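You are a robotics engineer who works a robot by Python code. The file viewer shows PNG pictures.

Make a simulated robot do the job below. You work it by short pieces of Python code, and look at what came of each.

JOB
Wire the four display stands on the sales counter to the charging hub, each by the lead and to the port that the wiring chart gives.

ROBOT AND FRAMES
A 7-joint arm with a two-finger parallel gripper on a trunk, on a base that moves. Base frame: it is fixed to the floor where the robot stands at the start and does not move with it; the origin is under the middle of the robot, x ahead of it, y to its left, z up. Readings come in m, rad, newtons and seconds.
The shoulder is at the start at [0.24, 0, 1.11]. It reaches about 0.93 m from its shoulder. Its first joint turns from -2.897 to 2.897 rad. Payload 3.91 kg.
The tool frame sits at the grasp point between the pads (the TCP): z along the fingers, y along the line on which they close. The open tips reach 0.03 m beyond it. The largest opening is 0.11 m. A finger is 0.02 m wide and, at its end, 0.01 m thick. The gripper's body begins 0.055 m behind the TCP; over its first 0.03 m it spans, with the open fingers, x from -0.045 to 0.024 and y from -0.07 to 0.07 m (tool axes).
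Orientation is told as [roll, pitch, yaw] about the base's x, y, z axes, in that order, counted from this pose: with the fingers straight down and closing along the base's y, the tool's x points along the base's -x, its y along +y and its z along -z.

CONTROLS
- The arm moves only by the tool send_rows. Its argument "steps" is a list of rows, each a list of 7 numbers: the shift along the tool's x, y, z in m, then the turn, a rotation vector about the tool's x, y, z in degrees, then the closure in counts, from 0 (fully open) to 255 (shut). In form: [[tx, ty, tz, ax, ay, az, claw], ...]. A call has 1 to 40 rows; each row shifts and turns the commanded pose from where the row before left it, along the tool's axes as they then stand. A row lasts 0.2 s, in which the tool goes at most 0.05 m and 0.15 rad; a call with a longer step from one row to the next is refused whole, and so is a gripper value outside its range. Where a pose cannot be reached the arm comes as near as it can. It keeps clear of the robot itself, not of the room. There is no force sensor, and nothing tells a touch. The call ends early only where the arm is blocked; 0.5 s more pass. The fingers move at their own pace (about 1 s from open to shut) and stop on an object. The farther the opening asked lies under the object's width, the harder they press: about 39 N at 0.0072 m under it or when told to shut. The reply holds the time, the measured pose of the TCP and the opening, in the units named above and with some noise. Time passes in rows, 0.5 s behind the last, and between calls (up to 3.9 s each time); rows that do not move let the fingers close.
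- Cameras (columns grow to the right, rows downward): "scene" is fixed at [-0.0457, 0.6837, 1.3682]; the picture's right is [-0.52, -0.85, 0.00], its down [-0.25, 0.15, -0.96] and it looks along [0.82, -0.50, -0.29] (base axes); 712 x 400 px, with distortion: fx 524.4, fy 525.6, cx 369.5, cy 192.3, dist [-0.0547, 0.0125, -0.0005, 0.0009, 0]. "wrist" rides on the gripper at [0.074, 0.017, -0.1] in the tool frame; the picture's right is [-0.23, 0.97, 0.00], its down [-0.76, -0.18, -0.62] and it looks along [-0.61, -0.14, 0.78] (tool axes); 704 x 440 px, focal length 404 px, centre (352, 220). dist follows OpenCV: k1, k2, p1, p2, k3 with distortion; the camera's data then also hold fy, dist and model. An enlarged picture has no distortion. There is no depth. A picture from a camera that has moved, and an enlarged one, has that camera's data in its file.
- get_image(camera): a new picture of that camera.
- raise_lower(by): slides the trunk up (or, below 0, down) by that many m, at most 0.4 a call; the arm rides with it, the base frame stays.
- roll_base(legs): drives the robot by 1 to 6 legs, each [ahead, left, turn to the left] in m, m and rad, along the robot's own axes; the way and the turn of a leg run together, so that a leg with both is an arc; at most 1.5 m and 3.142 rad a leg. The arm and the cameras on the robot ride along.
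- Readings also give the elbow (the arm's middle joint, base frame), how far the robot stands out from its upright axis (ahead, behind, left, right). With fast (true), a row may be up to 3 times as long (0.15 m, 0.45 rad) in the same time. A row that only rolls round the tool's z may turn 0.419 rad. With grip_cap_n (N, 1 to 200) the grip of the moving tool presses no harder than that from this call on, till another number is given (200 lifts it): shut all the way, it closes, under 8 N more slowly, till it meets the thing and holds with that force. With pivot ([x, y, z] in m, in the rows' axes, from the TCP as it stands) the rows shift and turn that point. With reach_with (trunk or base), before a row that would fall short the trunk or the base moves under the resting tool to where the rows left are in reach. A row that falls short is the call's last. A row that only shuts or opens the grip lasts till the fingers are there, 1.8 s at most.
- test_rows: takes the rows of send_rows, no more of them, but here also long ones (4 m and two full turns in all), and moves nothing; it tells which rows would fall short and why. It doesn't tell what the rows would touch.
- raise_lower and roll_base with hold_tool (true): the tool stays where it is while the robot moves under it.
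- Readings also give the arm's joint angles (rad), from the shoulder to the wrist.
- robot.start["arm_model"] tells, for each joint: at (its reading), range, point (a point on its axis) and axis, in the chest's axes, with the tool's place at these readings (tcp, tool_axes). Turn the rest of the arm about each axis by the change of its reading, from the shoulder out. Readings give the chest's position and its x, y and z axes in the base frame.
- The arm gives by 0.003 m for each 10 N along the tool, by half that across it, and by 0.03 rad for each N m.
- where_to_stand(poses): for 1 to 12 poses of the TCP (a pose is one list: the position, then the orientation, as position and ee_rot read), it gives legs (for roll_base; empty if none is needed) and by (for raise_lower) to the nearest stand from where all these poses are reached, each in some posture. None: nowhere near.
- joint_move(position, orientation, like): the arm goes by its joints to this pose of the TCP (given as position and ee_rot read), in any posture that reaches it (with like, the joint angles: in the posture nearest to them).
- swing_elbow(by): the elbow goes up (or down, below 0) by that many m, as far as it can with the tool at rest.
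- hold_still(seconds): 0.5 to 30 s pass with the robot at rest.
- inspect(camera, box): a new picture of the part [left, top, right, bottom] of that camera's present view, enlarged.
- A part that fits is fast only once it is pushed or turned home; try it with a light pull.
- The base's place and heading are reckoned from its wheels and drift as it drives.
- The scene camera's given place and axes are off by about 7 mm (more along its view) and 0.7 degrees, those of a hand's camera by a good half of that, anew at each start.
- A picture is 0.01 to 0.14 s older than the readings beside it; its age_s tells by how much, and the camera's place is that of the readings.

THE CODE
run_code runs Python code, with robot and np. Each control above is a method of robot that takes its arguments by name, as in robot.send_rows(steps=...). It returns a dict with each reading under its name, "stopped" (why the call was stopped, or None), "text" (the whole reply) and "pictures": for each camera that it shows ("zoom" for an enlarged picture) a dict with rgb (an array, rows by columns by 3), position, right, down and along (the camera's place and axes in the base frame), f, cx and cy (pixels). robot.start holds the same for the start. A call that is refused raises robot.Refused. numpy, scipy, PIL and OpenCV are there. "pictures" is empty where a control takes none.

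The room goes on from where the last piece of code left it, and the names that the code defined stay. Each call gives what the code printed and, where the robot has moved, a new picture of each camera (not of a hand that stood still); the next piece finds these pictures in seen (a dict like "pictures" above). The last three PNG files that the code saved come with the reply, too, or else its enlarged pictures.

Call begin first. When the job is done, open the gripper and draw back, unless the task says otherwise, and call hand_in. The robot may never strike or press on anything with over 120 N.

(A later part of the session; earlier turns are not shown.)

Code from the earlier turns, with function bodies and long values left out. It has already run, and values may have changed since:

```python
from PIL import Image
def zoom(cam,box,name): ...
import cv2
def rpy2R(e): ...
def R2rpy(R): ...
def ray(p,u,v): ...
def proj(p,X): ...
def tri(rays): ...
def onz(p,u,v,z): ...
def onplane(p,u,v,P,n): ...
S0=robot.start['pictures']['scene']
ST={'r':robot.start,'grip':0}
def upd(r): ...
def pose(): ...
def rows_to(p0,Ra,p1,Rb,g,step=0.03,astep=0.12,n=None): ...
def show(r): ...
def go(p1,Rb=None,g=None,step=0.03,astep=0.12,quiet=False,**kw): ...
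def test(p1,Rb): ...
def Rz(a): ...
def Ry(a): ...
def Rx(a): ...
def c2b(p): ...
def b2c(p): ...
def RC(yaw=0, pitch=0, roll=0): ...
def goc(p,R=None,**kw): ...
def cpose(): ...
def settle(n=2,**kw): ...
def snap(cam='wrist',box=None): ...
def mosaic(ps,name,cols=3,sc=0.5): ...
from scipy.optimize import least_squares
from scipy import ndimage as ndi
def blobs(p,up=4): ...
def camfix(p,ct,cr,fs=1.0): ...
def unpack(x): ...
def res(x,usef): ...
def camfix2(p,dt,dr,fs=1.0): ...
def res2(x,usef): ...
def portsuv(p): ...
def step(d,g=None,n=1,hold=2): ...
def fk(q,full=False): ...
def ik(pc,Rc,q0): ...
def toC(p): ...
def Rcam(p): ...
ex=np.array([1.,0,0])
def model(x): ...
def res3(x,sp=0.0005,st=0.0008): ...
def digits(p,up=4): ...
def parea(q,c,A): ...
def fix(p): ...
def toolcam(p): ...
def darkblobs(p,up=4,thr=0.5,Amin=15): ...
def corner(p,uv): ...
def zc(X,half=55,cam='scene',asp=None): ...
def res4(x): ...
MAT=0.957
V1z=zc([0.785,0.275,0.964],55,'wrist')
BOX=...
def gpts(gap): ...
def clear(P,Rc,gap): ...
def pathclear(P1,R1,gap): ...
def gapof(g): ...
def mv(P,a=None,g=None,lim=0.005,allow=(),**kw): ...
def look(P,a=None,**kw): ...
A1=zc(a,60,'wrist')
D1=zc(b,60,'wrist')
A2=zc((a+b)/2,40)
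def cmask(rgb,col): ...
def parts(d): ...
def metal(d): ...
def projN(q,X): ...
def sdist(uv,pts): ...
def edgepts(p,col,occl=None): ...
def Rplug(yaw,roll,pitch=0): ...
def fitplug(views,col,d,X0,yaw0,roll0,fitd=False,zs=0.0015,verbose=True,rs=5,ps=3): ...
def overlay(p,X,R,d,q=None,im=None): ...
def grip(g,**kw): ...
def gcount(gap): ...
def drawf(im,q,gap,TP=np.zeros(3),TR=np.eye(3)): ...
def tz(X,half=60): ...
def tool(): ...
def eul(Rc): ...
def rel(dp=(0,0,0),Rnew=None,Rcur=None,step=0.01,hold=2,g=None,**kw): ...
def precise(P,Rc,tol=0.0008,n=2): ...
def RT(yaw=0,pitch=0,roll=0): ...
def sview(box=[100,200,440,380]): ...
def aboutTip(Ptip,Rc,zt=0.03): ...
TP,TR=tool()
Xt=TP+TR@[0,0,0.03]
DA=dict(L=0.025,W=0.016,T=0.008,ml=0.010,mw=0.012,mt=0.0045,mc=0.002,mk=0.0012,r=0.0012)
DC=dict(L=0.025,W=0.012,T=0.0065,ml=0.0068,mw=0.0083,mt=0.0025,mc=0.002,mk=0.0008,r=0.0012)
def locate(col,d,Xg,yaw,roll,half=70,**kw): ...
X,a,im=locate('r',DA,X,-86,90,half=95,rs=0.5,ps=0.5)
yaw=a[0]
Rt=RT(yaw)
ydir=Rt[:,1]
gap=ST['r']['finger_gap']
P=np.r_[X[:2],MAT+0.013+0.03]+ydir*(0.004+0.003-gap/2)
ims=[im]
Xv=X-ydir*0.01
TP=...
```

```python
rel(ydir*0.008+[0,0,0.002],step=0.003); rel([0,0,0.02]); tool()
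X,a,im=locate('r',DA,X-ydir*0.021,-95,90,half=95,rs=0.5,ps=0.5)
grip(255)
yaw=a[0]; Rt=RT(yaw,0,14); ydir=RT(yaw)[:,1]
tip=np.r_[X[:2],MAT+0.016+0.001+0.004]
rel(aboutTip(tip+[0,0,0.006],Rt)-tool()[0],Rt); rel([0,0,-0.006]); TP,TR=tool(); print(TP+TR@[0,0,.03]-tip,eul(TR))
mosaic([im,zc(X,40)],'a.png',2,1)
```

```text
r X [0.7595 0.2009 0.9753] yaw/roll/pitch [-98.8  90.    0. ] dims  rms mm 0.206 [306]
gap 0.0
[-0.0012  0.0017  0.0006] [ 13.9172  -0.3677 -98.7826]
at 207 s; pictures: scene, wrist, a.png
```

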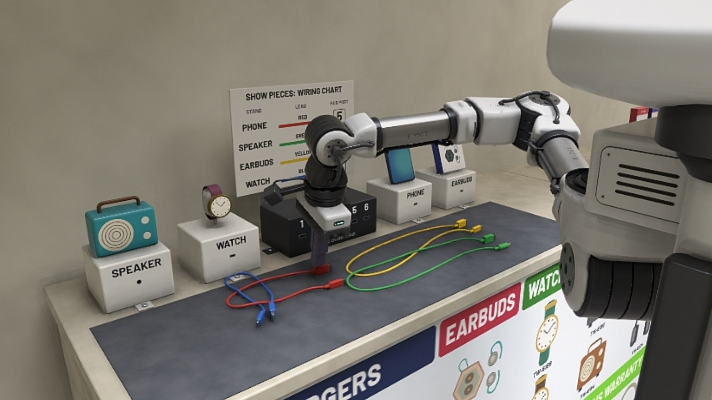

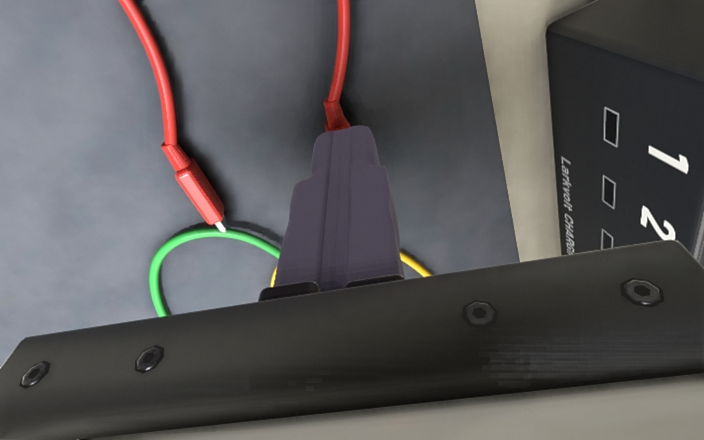

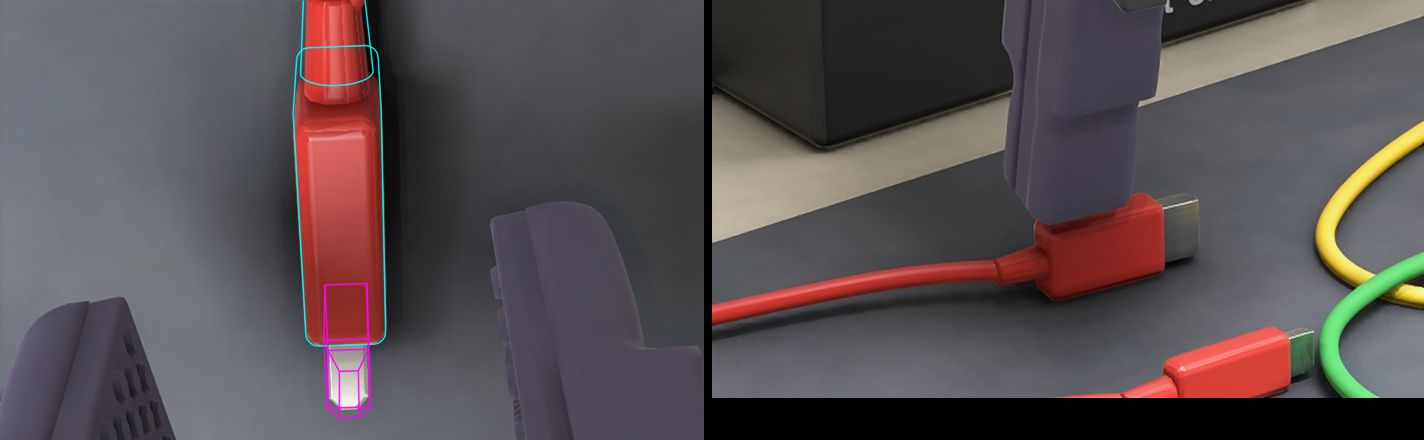

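```python
def fingermask(p):
    hsv=cv2.cvtColor(cv2.GaussianBlur(p['rgb'],(0,0),1.2),cv2.COLOR_RGB2HSV).astype(int)
    m=(hsv[...,0]>121)&(hsv[...,0]<160)&(hsv[...,1]>38)
    return ndi.binary_dilation(ndi.binary_opening(m,iterations=2),iterations=7)
def fitplug(views,col,d,X0,ang0,free=('u','v','yaw'),shift=True,verbose=True,qs=None,gates=((0.007,0.002),(0.004,0.001),(0.002,0.0004),(0.001,0.0002)),Rfun=None):
    qs=[fix(p) for p in views] if qs is None else qs; E=[edgepts(p,col,fingermask(p)) for p in views]; nv=len(views)
    names=['u','v','z','yaw','roll','pitch','L','W','T','r','r1','r2','lr']; Rfun=Rfun or Rplug
    base=np.r_[X0,ang0,d['L'],d['W'],d['T'],d.get('r',.0012),d.get('r1',.0034),d.get('r2',.0025),d.get('lr',.01)]; sc_=np.r_[[.001]*3,1,1,1,[.001]*7]
    idx=[names.index(n) for n in free]; ns=2*(nv-1) if shift else 0
    def un(x):
        b=base.copy(); b[idx]+=x[:len(idx)]*sc_[idx]; dd=dict(d); dd.update(zip(names[6:],map(float,b[6:])))
        return b[:3],b[3:6],dd
    def sd(x,i,pts):
        X,a,dd=un(x); R=Rfun(*a); b,rl=parts(dd); q=qs[i]; sc=np.linalg.norm(X-q['position'])/q['f']
        if ns and i>0: pts=pts+x[len(idx)+2*(i-1):len(idx)+2*i]*0.001/sc
        s1=sdist(projN(q,b@R.T+X),pts);s2=sdist(projN(q,rl@R.T+X),pts); 
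        along=(pts-projN(q,(X+R[:,0]*(-dd['L']/2-dd['lr']*.75))[None])[0])@(projN(q,(X+R[:,0]*.01)[None])[0]-projN(q,X[None])[0])
        return (np.minimum(s1,s2)+0.0)*sc,along>0
    x=np.zeros(len(idx)+ns)
    for gate,fs in gates:
        sel=[]
        for i in range(nv):
            s_,okk=sd(x,i,E[i]); sel.append((np.abs(s_)<gate)&(okk|(gate>0.005)))
        def f(x): return np.r_[np.concatenate([sd(x,i,E[i][sel[i]])[0]/fs for i in range(nv)]),x[len(idx):]*1.0,x[:len(idx)]*0.05]
        s=least_squares(f,x,loss='soft_l1',diff_step=None); x=s.x
    X,a,dd=un(x); n=sum(k.sum() for k in sel)
    if verbose: print(col,'X',X,'yaw/roll/pitch',np.round(a,1),{k:round(dd[k]*1e3,2) for k in free if k in dd},'rms mm',round(np.sqrt(np.mean(s.fun[:n]**2))*gates[-1][1]*1e3,3),[int(k.sum()) for k in sel],np.round(x[len(idx):],1))
    return X,a,dd
XA,aA,dA=fitplug([A1,A2,V1z],'r',DA,np.r_[0.771,0.2857,MAT+0.008],[-80,90,0],free=('u','v','yaw','L','W','T','r','r1','r2'))
XD,aD,dD=fitplug([D1,A2],'r',DC,np.r_[0.7324,0.2759,MAT+0.006],[-80,90,0],free=('u','v','yaw','L','W','T','r','r1','r2'))
ps=zc(np.array([0.759,0.194,0.965]),40)
X,a,_=fitplug([ps],'r',dA,np.r_[0.759,0.194,MAT+0.008],[-98,90,0],free=('u','v'))
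mosaic([overlay(A1,XA,Rplug(*aA),dA),overlay(D1,XD,Rplug(*aD),dD),overlay(ps,X,Rplug(*a),dA)],'a.png',2,1)
```

```text
r X [0.771 0.285 0.965] yaw/roll/pitch [-80.2  90.    0. ] {'L': 25.84, 'W': 15.87, 'T': 8.97, 'r': 1.96, 'r1': 3.36, 'r2': 2.54} rms mm 0.041 [417, 192, 349] [ 1.2 -0.2 -0.   0. ]
r X [0.7323 0.2757 0.963 ] yaw/roll/pitch [-80.3  90.    0. ] {'L': 25.79, 'W': 11.92, 'T': 6.88, 'r': 1.95, 'r1': 3.32, 'r2': 2.55} rms mm 0.047 [390, 171] [ 1.1 -0.3]
r X [0.7579 0.1958 0.965 ] yaw/roll/pitch [-98.  90.   0.] {} rms mm 0.09 [146] []
at 207 s; pictures: a.png
```

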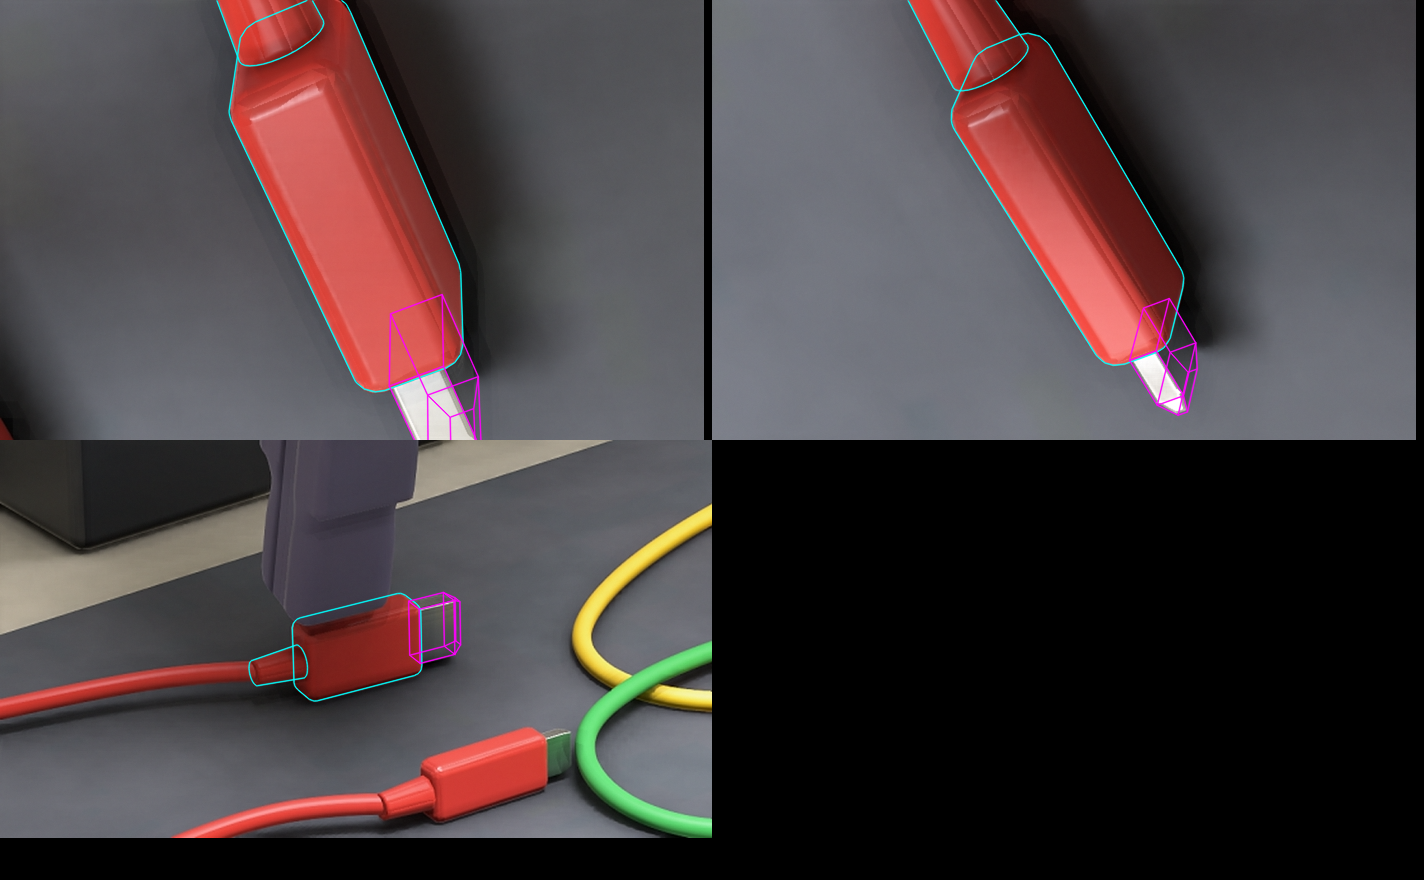

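```python
DA=dict(L=0.0259,W=0.0159,T=0.009,r=0.002,r1=0.00335,r2=0.00255,lr=0.01,ml=0.009,mw=0.012,mt=0.0045,mc=0.002,mk=0.0012)
DC=dict(L=0.0259,W=0.0119,T=0.0069,r=0.002,r1=0.00335,r2=0.00255,lr=0.01,ml=0.0065,mw=0.0083,mt=0.0025,mc=0.002,mk=0.0008)
X=np.array([0.759,0.1948,MAT+0.008])
def tipnow():
    TP,TR=tool(); return TP+TR@[0,0,.03]
t=tipnow(); rel(np.r_[X[:2]-t[:2],0]); t=tipnow(); rel([0,0,MAT+0.0155-t[2]],step=0.002); t=tipnow(); print(t-np.r_[X[:2],MAT])
Xv=X-ydir*0.008
ims=[zc(Xv,35)]
for ds,dz in((3.9,-0.5),(4.9,0.6),(5,-0.7),(4.4,-1.9)):
    rel(-ydir*ds*1e-3+[0,0,dz*1e-3],step=0.002); t=tipnow(); print(-(t-X)@ydir,t[2]-MAT); ims.append(zc(Xv,35))
mosaic(ims,'a.png',3,0.7)
```

```text
[ 0.0003 -0.0012  0.0177]
0.002563209710240114 0.016774079139105336
0.007885781200579561 0.017666095360536316
0.013921324022013076 0.016438315222696676
0.018670511813122646 0.014013696698313094
at 213 s; pictures: scene, wrist, a.png
```

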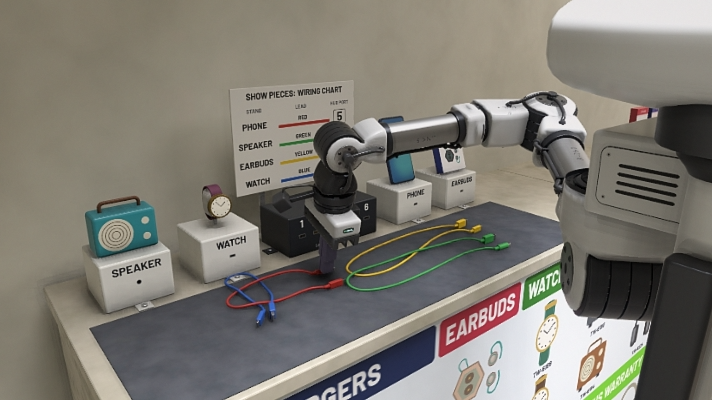

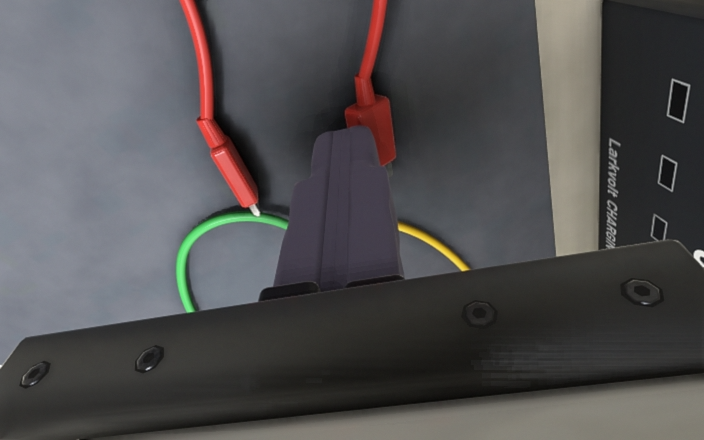

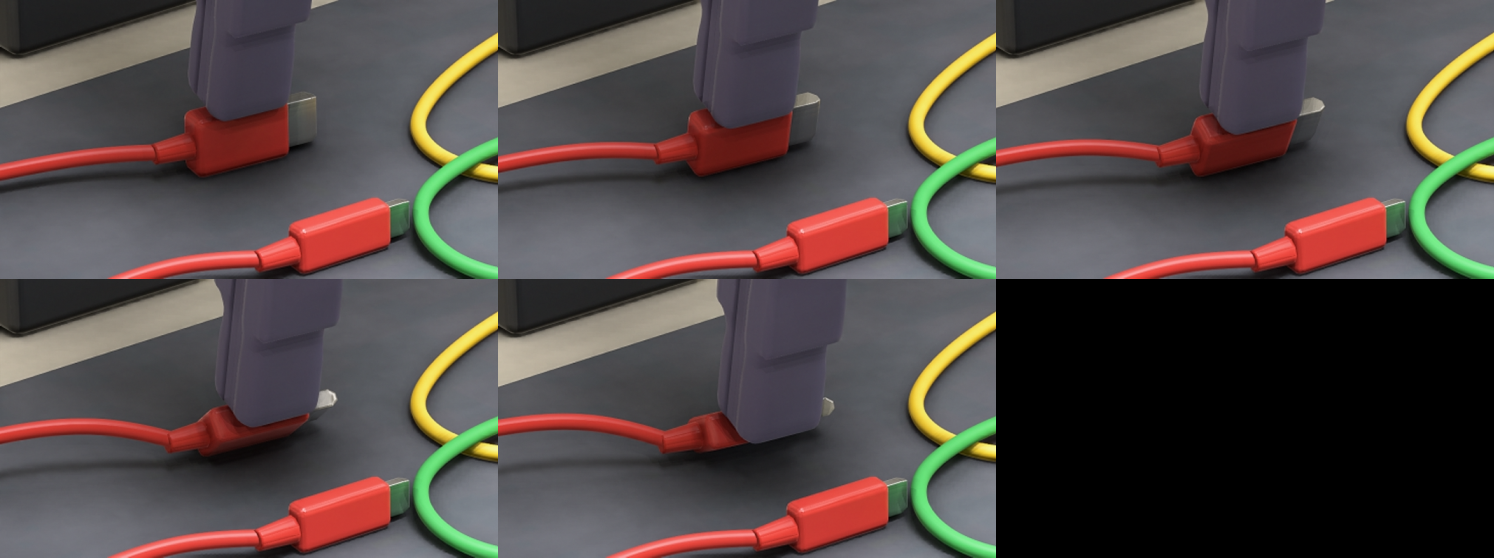

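```python
ims=[]
for ds,dz in((1.5,-3),(0.5,-3),(0,-1.5)):
    rel(-ydir*ds*1e-3+[0,0,dz*1e-3],step=0.002); t=tipnow(); print(-(t-X)@ydir,t[2]-MAT); ims.append(zc(Xv,35))
robot.hold_still(seconds=2)
for dz in(4,4,15):
    rel([0,0,dz*1e-3],step=0.002); t=tipnow(); print(-(t-X)@ydir,t[2]-MAT); ims.append(zc(Xv,35))
mosaic(ims,'a.png',3,0.7)
```

```text
0.019700627968287882 0.010471916972959017
0.019602392287413402 0.007383937463410706
0.019933122991434713 0.006452876983288225
0.020122678991267965 0.009316703260657477
0.018800287020222704 0.01363341696683229
0.020784748602703303 0.02915851874851305
at 221 s; pictures: scene, wrist, a.png
```

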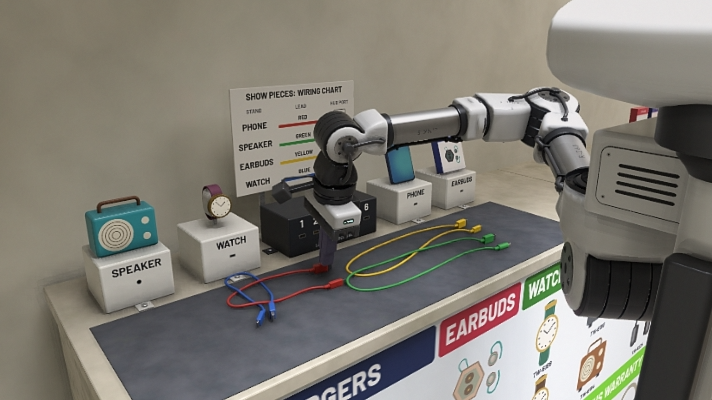

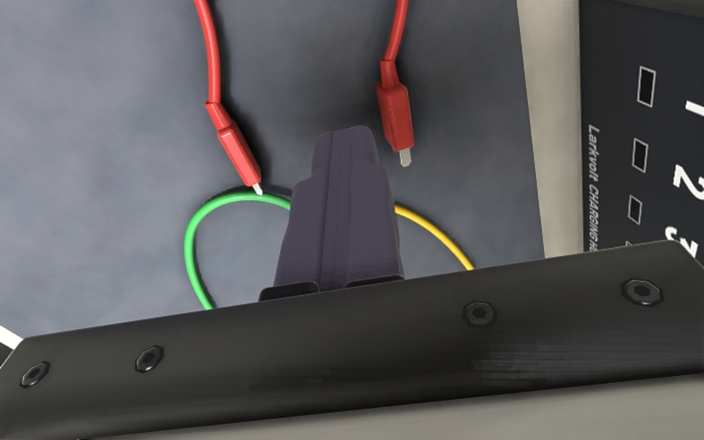

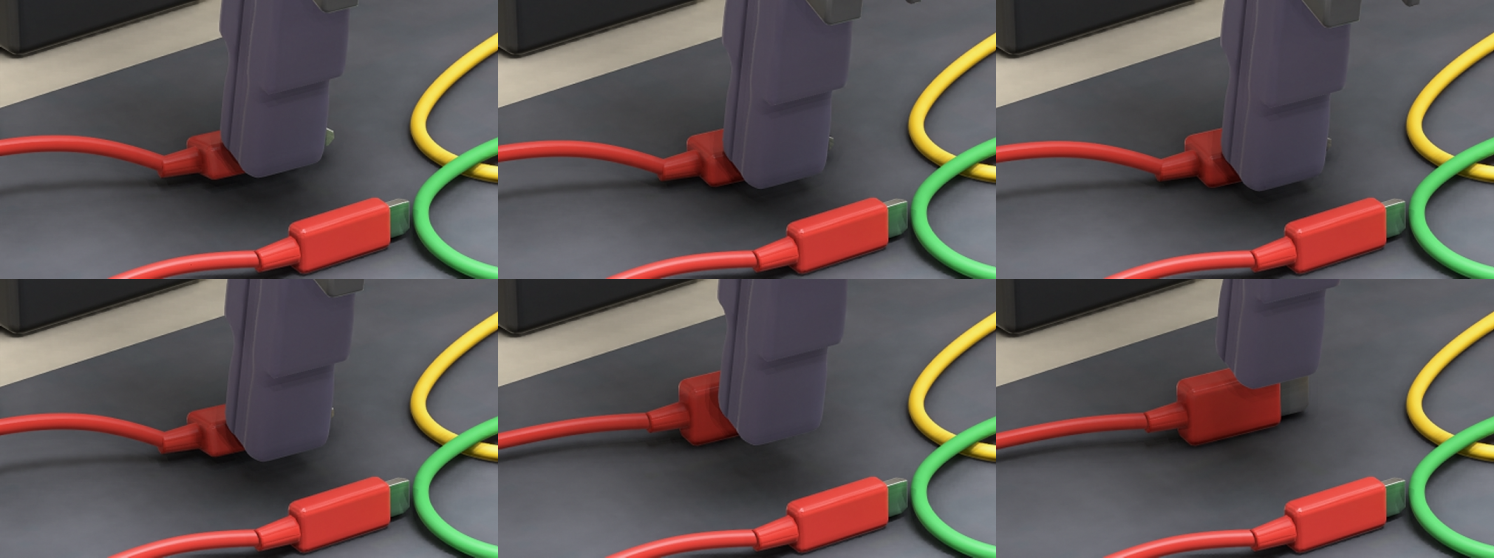

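```python
rel([0,0,0.04],step=0.02); grip(gcount(0.07))
p=look([0.72,0.35,1.09],(0,0,0))
def topview(p,u0,u1,v0,v1,z=MAT+0.004,sc=3000,grid=True):
    "rectified view: picture up = +u, picture left = +v"
    q=fix(p); W=int((v1-v0)*sc);H=int((u1-u0)*sc); vv,uu=np.meshgrid(v1-np.arange(W)/sc,u1-np.arange(H)/sc)
    uv=projN(q,np.c_[uu.ravel(),vv.ravel(),np.full(uu.size,z)]).astype(np.float32)
    im=cv2.remap(p['rgb'],uv[:,0].reshape(H,W),uv[:,1].reshape(H,W),cv2.INTER_CUBIC)
    if grid:
        for u in np.arange(np.ceil(u0*20)/20,u1,0.05): y=int((u1-u)*sc); cv2.line(im,(0,y),(12,y),(255,255,255),1); cv2.putText(im,'%.2f'%u,(14,y+4),0,0.4,(255,255,255),1)
        for v in np.arange(np.ceil(v0*20)/20,v1,0.05):
            x=int((v1-v)*sc); cv2.line(im,(x,H-12),(x,H),(255,255,255),1); cv2.putText(im,'%.2f'%v,(x-14,H-15),0,0.4,(255,255,255),1)
            for u in np.arange(np.ceil(u0*20)/20,u1,0.05): cv2.circle(im,(x,int((u1-u)*sc)),1,(255,255,255),-1)
    return im
pz=snap('wrist',[160,0,560,300]); Image.fromarray(topview(pz,0.63,0.87,0.24,0.46)).save('a.png')
S=fix({**S0,'cam':'scene'})
for n,uv,z in(('spk BL',(96,257),1.03),('spk BR',(157,241),1.03),('phone B',(392,184),1.03),('phone B',(414,180),1.03),('ear B',(444,173),1.03),('ear B',(465,168),1.03),('watch post',(218,224),1.03)): print(n,onz(S,*uv,z))
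for n,uv,v in(('spk top',(90,220),0.525),('spk handle',(98,204),0.51),('watch face',(219,206),0.319),('phone top',(380,119),-0.10),('ear top',(437,134),-0.26)): print(n,onplane(S,*uv,[0,v,0],np.array([0,1.,0])))
print('stand top',onplane(S,100,269,[0.85,0,0],ex),onplane(S,289,220,[0.85,0,0],ex))
```

```text
gap 0.0705
spk BL [0.9024 0.5238 1.03  ]
spk BR [0.9078 0.4255 1.03  ]
phone B [ 0.9096 -0.1144  1.03  ]
phone B [ 0.9015 -0.1779  1.03  ]
ear B [ 0.8996 -0.2816  1.03  ]
ear B [ 0.8989 -0.3617  1.03  ]
watch post [0.9188 0.3099 1.03  ]
spk top [0.8954 0.525  1.0939]
spk handle [0.897  0.51   1.1159]
watch face [0.8869 0.319  1.0748]
phone top [ 0.9376 -0.1     1.1783]
ear top [ 0.9089 -0.26    1.1294]
stand top [0.85   0.5308 1.0308] [0.85   0.2007 1.0319]
at 228 s; pictures: scene, wrist, a.png
```

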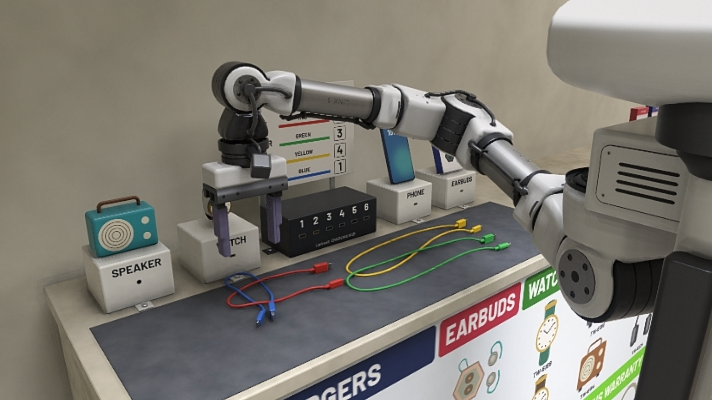

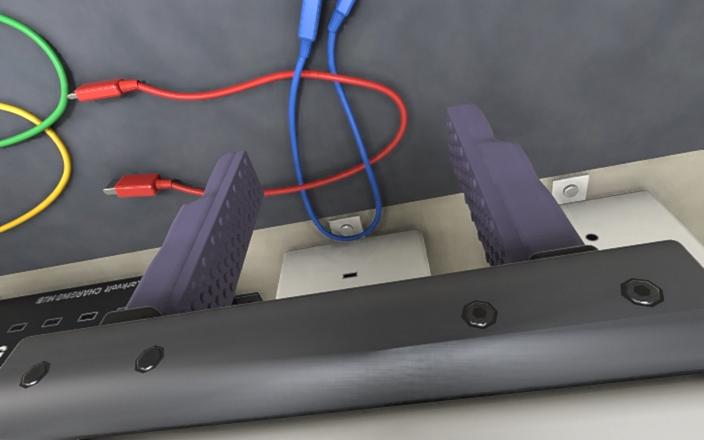

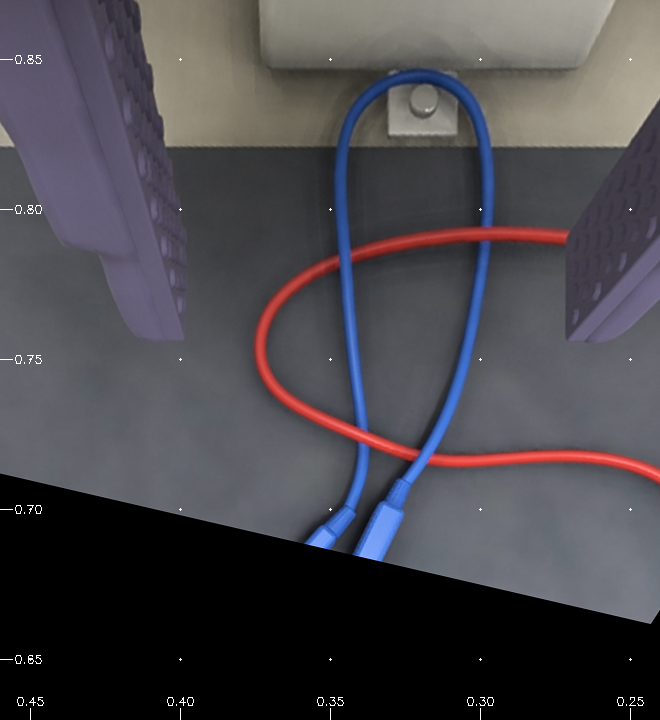

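```python
BOX=[b if not b[0].endswith('item') else (b[0],[0.884 if b[0].startswith('watch') else 0.893,b[1][1],b[1][2]],[b[2][0],b[2][1],{'w':1.11,'s':1.125,'p':1.19,'e':1.14}[b[0][0]]]) for b in BOX]
grip(gcount(0.022))
P=np.array([0.808,0.3462,MAT+0.0025+0.03]); 
mv(P+[0,0,0.025],(0,0,0)); settle(); precise(P+[0,0,0.025],RT(0),n=1); rel([0,0,-0.025]); precise(P,RT(0),n=1)
ims=[tz([0,0,0.03],110)]
grip(255,grip_cap_n=20); ims.append(tz([0,0,0.03],110))
rel([-0.005,0,0.03],step=0.006); ims.append(sview([130,200,380,360]))
mosaic(ims,'a.png',2,0.8)
```

```text
gap 0.0224
tool [0.8085 0.3455 1.0148] [ 0.04  0.19 -0.07] err mm [-0.5  0.7 -0.3]
tool [0.8088 0.3464 0.9907] [ 0.08  0.14 -0.03] err mm [-0.8 -0.2 -1.2]
gap 0.0033
at 239 s; pictures: scene, wrist, a.png
```

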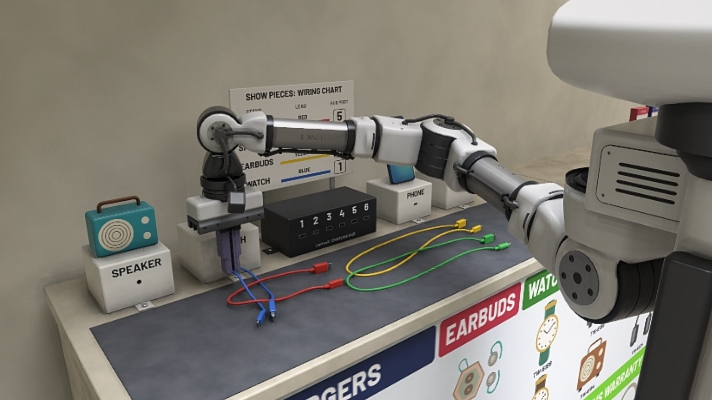

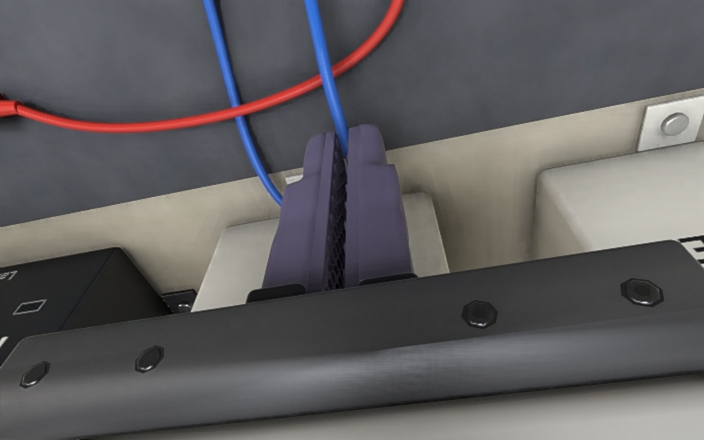

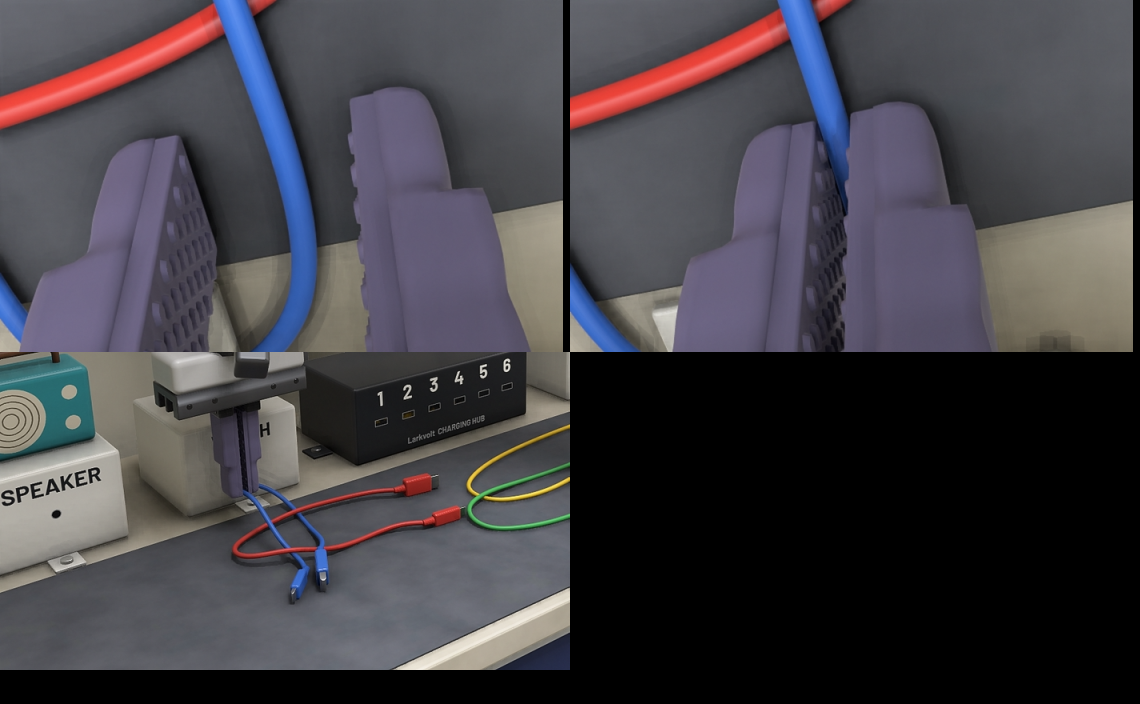

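```python
ims=[]
for tip,pt in(([0.795,0.346,1.02],12),([0.78,0.346,1.05],25),([0.76,0.346,1.08],35),([0.75,0.346,1.11],40)):
    Rt=RT(0,pt); mv(aboutTip(tip,Rt),Rt,step=0.008,astep=0.05); settle(); ims.append(sview([120,170,400,350]))
mosaic(ims,'a.png',2,1)
```

```text
at 246 s; pictures: scene, wrist, a.png
```

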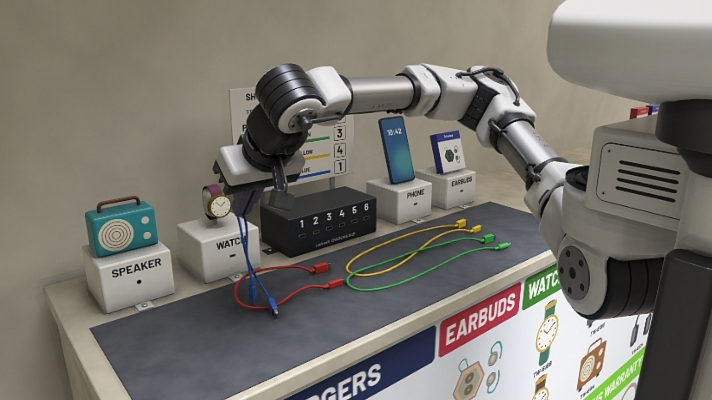

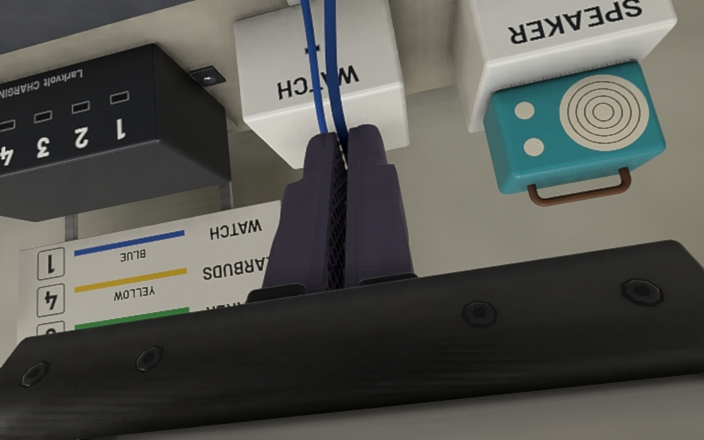

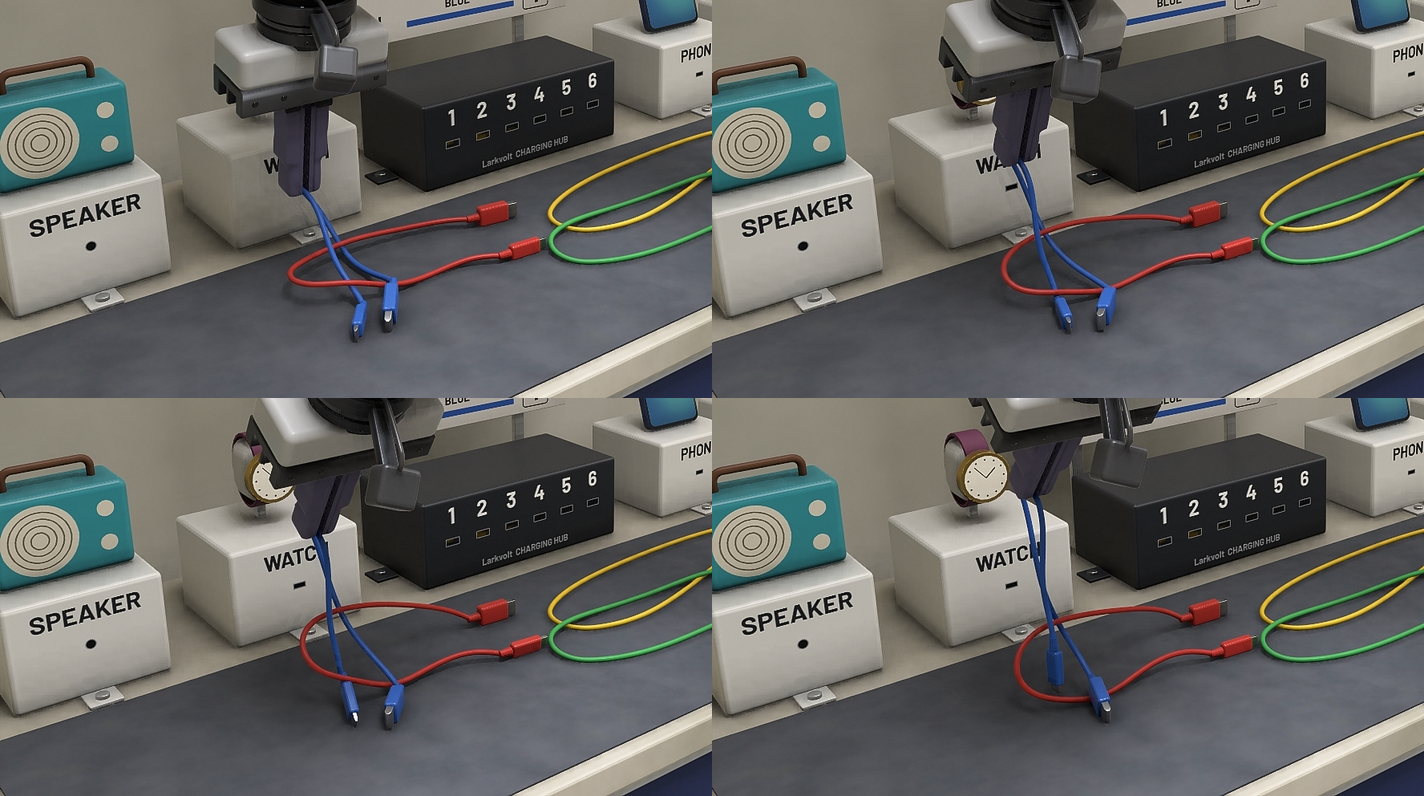

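```python
ims=[]
for tip,pt in(([0.755,0.346,1.135],40),([0.76,0.346,1.16],40),([0.77,0.346,1.185],40),([0.77,0.346,1.205],40)):
    Rt=RT(0,pt); mv(aboutTip(tip,Rt),Rt,step=0.006,astep=0.05); settle(); ims.append(sview([120,150,420,340]))
mosaic(ims,'a.png',2,1)
```

```text
at 255 s; pictures: scene, wrist, a.png
```

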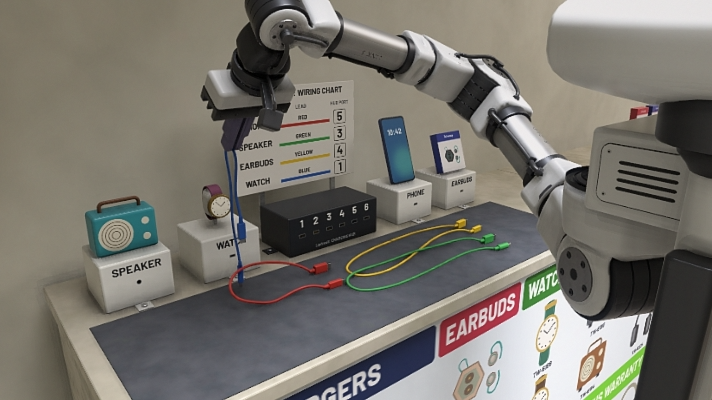

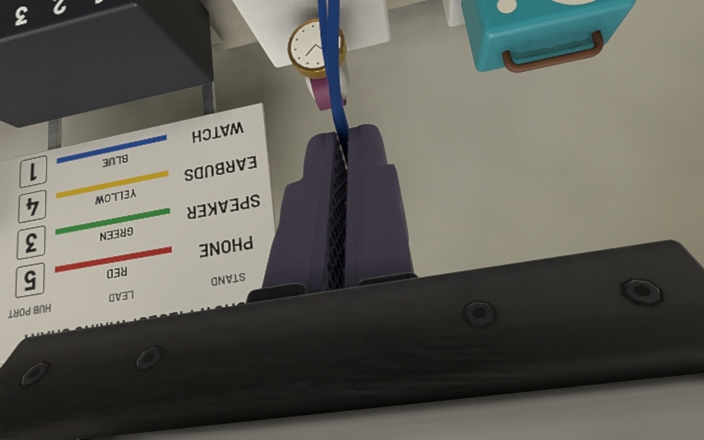

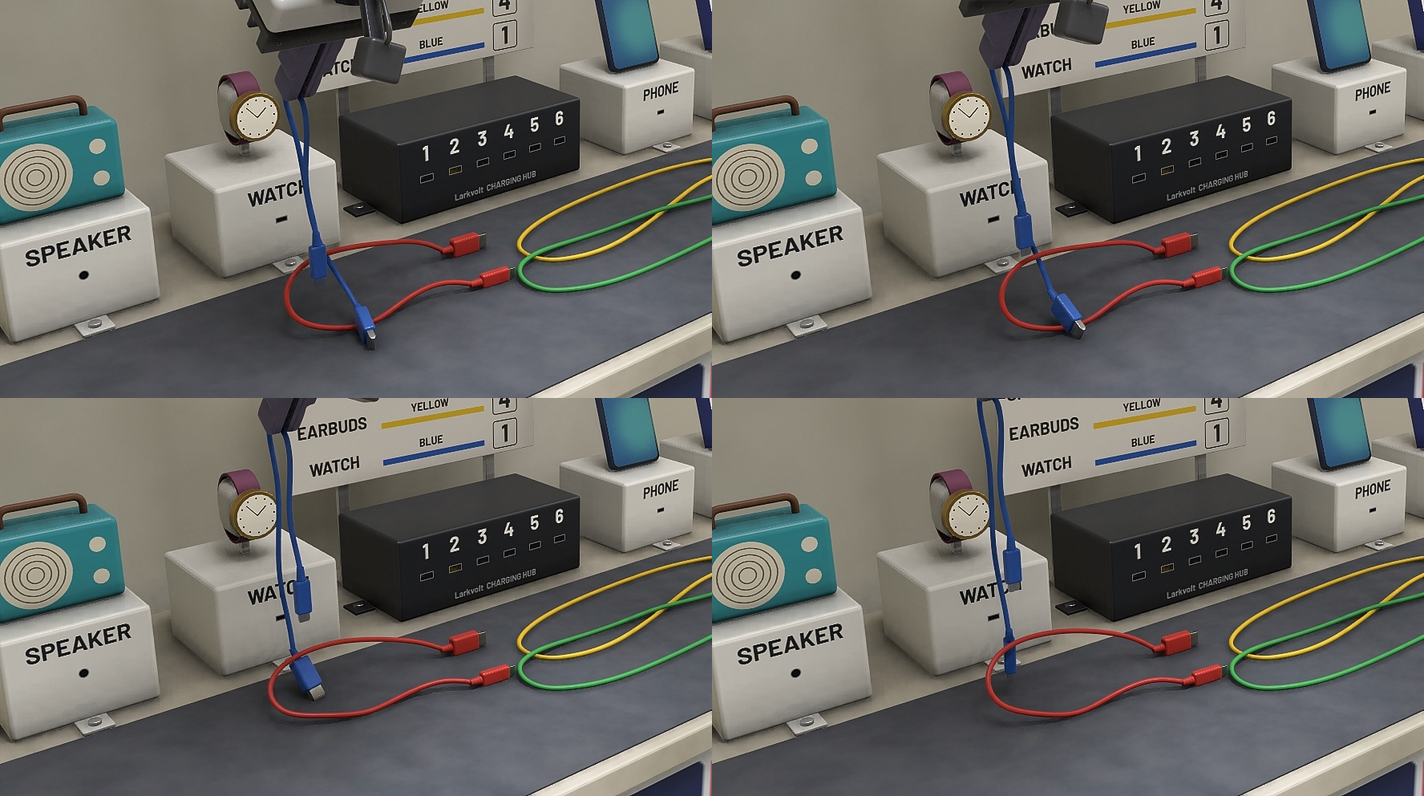

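```python
ims=[]
for tip,pt in(([0.79,0.346,1.215],40),([0.80,0.346,1.245],40)):
    Rt=RT(0,pt); mv(aboutTip(tip,Rt),Rt,step=0.006,astep=0.05); settle(5); ims.append(sview([120,130,420,340]))
mosaic(ims,'a.png',2,1)
```

```text
at 261 s; pictures: scene, wrist, a.png
```

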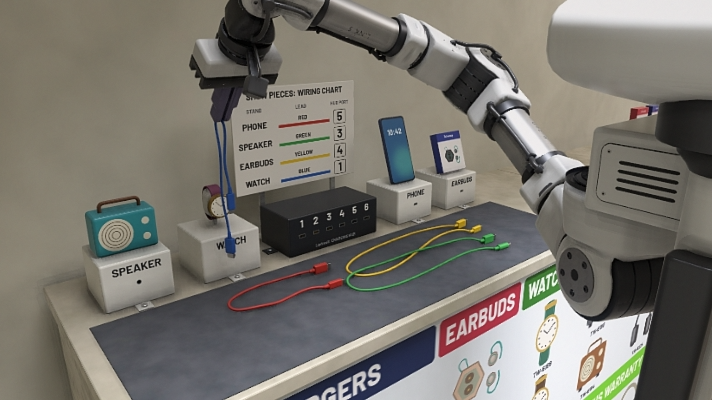

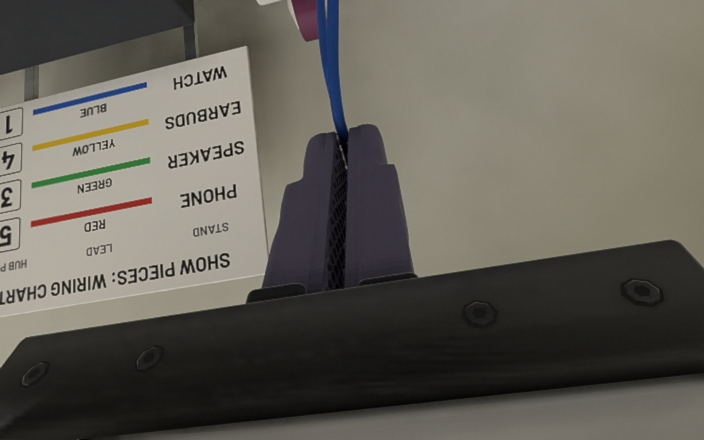

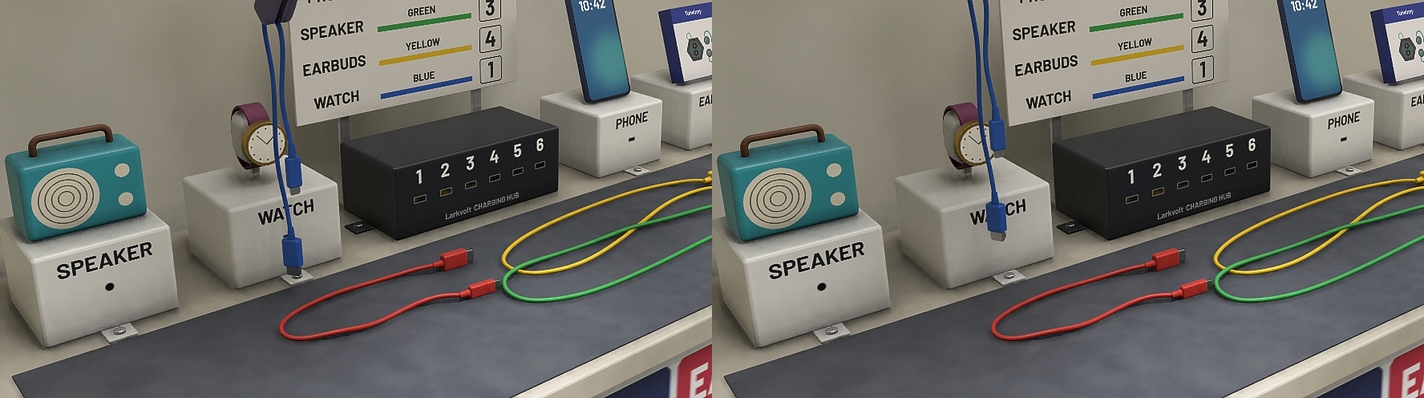

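```python
ims=[]
Rt=RT(0,40); mv(aboutTip([0.785,0.46,1.235],Rt),Rt,step=0.008); settle(8); ims.append(sview([30,130,380,390]))
for tip,pt in(([0.775,0.46,1.18],42),([0.745,0.46,1.145],45),([0.71,0.46,1.10],45)):
    Rt=RT(0,pt); mv(aboutTip(tip,Rt),Rt,step=0.006,astep=0.05); settle(); ims.append(sview([30,130,380,390]))
mosaic(ims,'a.png',2,1)
```

```text
at 274 s; pictures: scene, wrist, a.png
```

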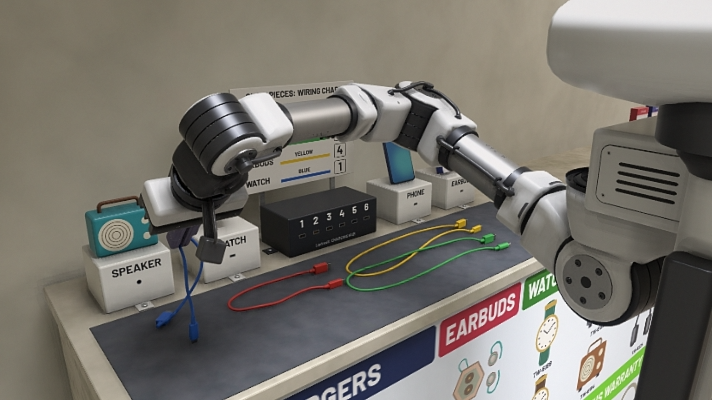

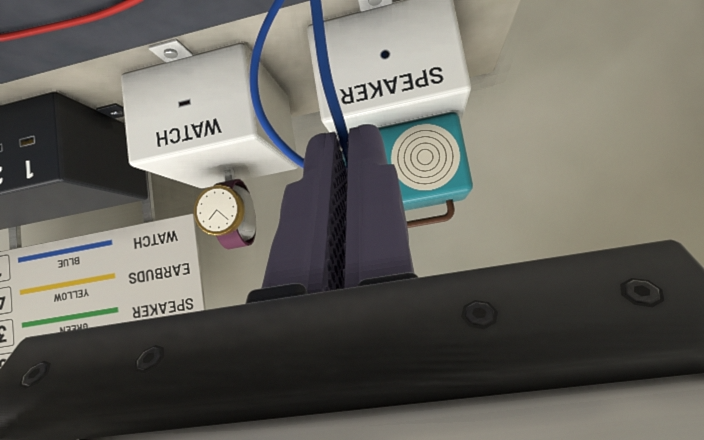

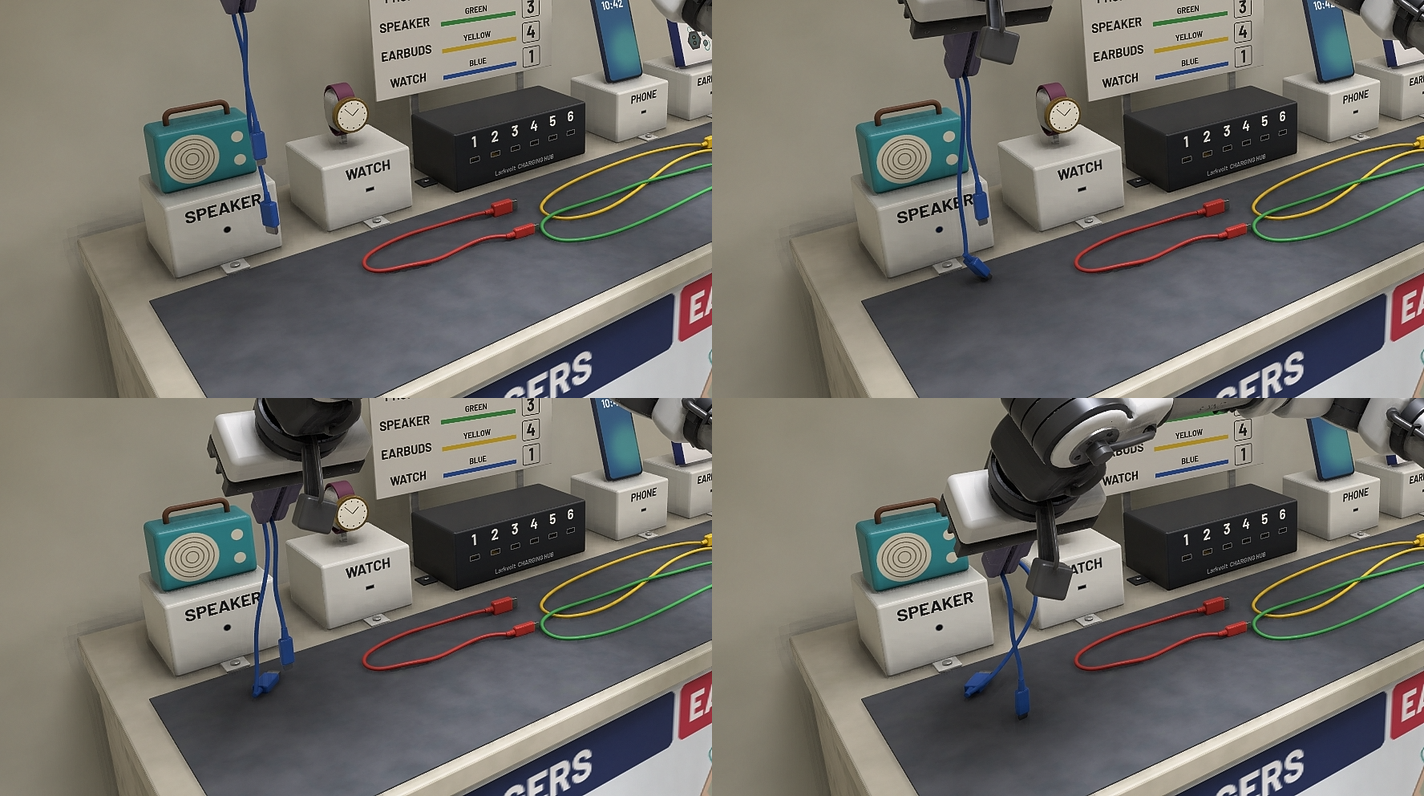

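```python
ims=[]
for tip,a in(([0.70,0.46,1.20],(0,40)),([0.675,0.44,1.205],(20,25)),([0.69,0.45,1.16],(25,20)),([0.72,0.465,1.12],(25,15)),([0.75,0.48,1.075],(25,10))):
    Rt=RT(*a); mv(aboutTip(tip,Rt),Rt,step=0.007,astep=0.05); settle(4); ims.append(sview([30,130,380,400]))
mosaic(ims[1:],'a.png',2,0.8)
```

```text
at 292 s; pictures: scene, wrist, a.png
```

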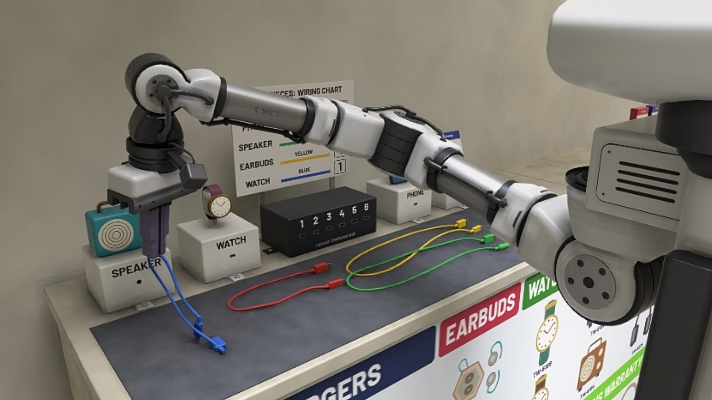

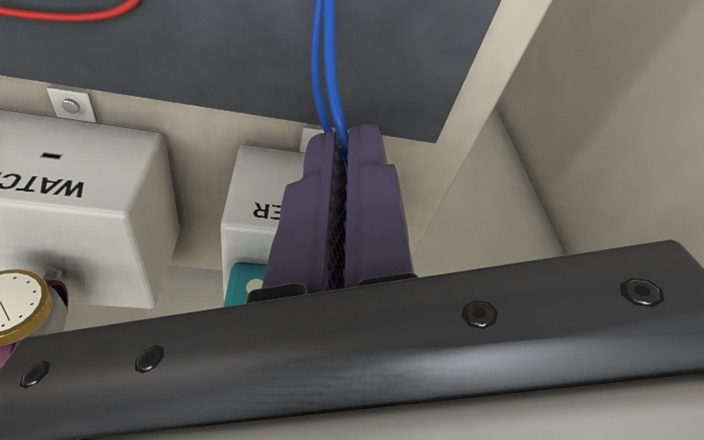

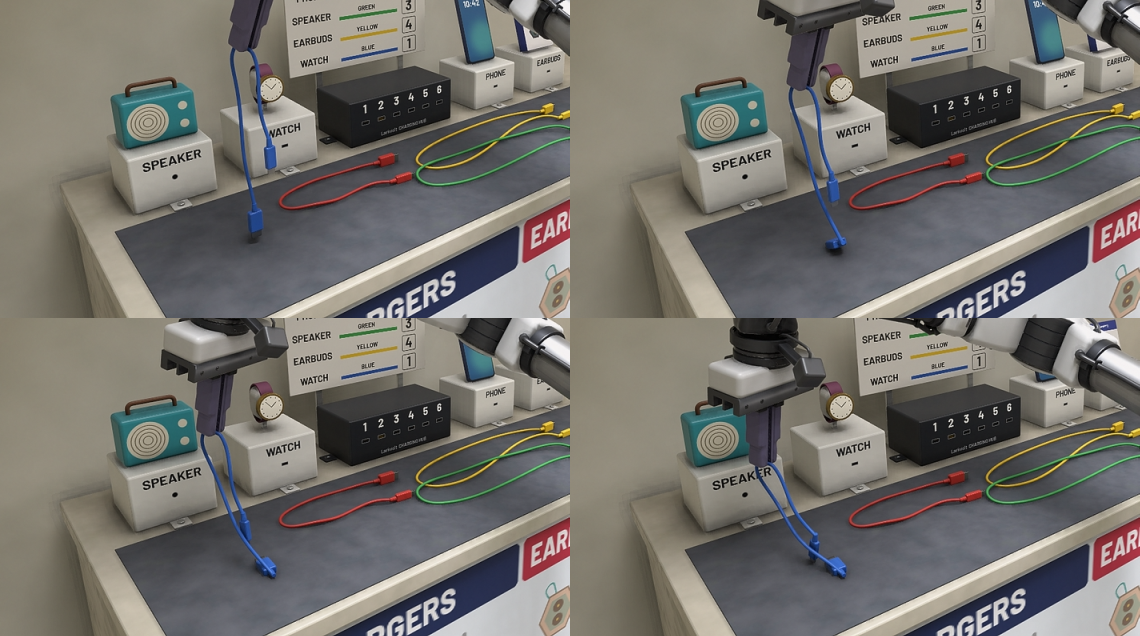

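```python
mosaic([sview([120,230,270,370]),sview([170,300,250,365])],'a.png',2,1); print(tipnow())
```

```text
[0.75   0.4793 1.076 ]
at 292 s; pictures: a.png
```

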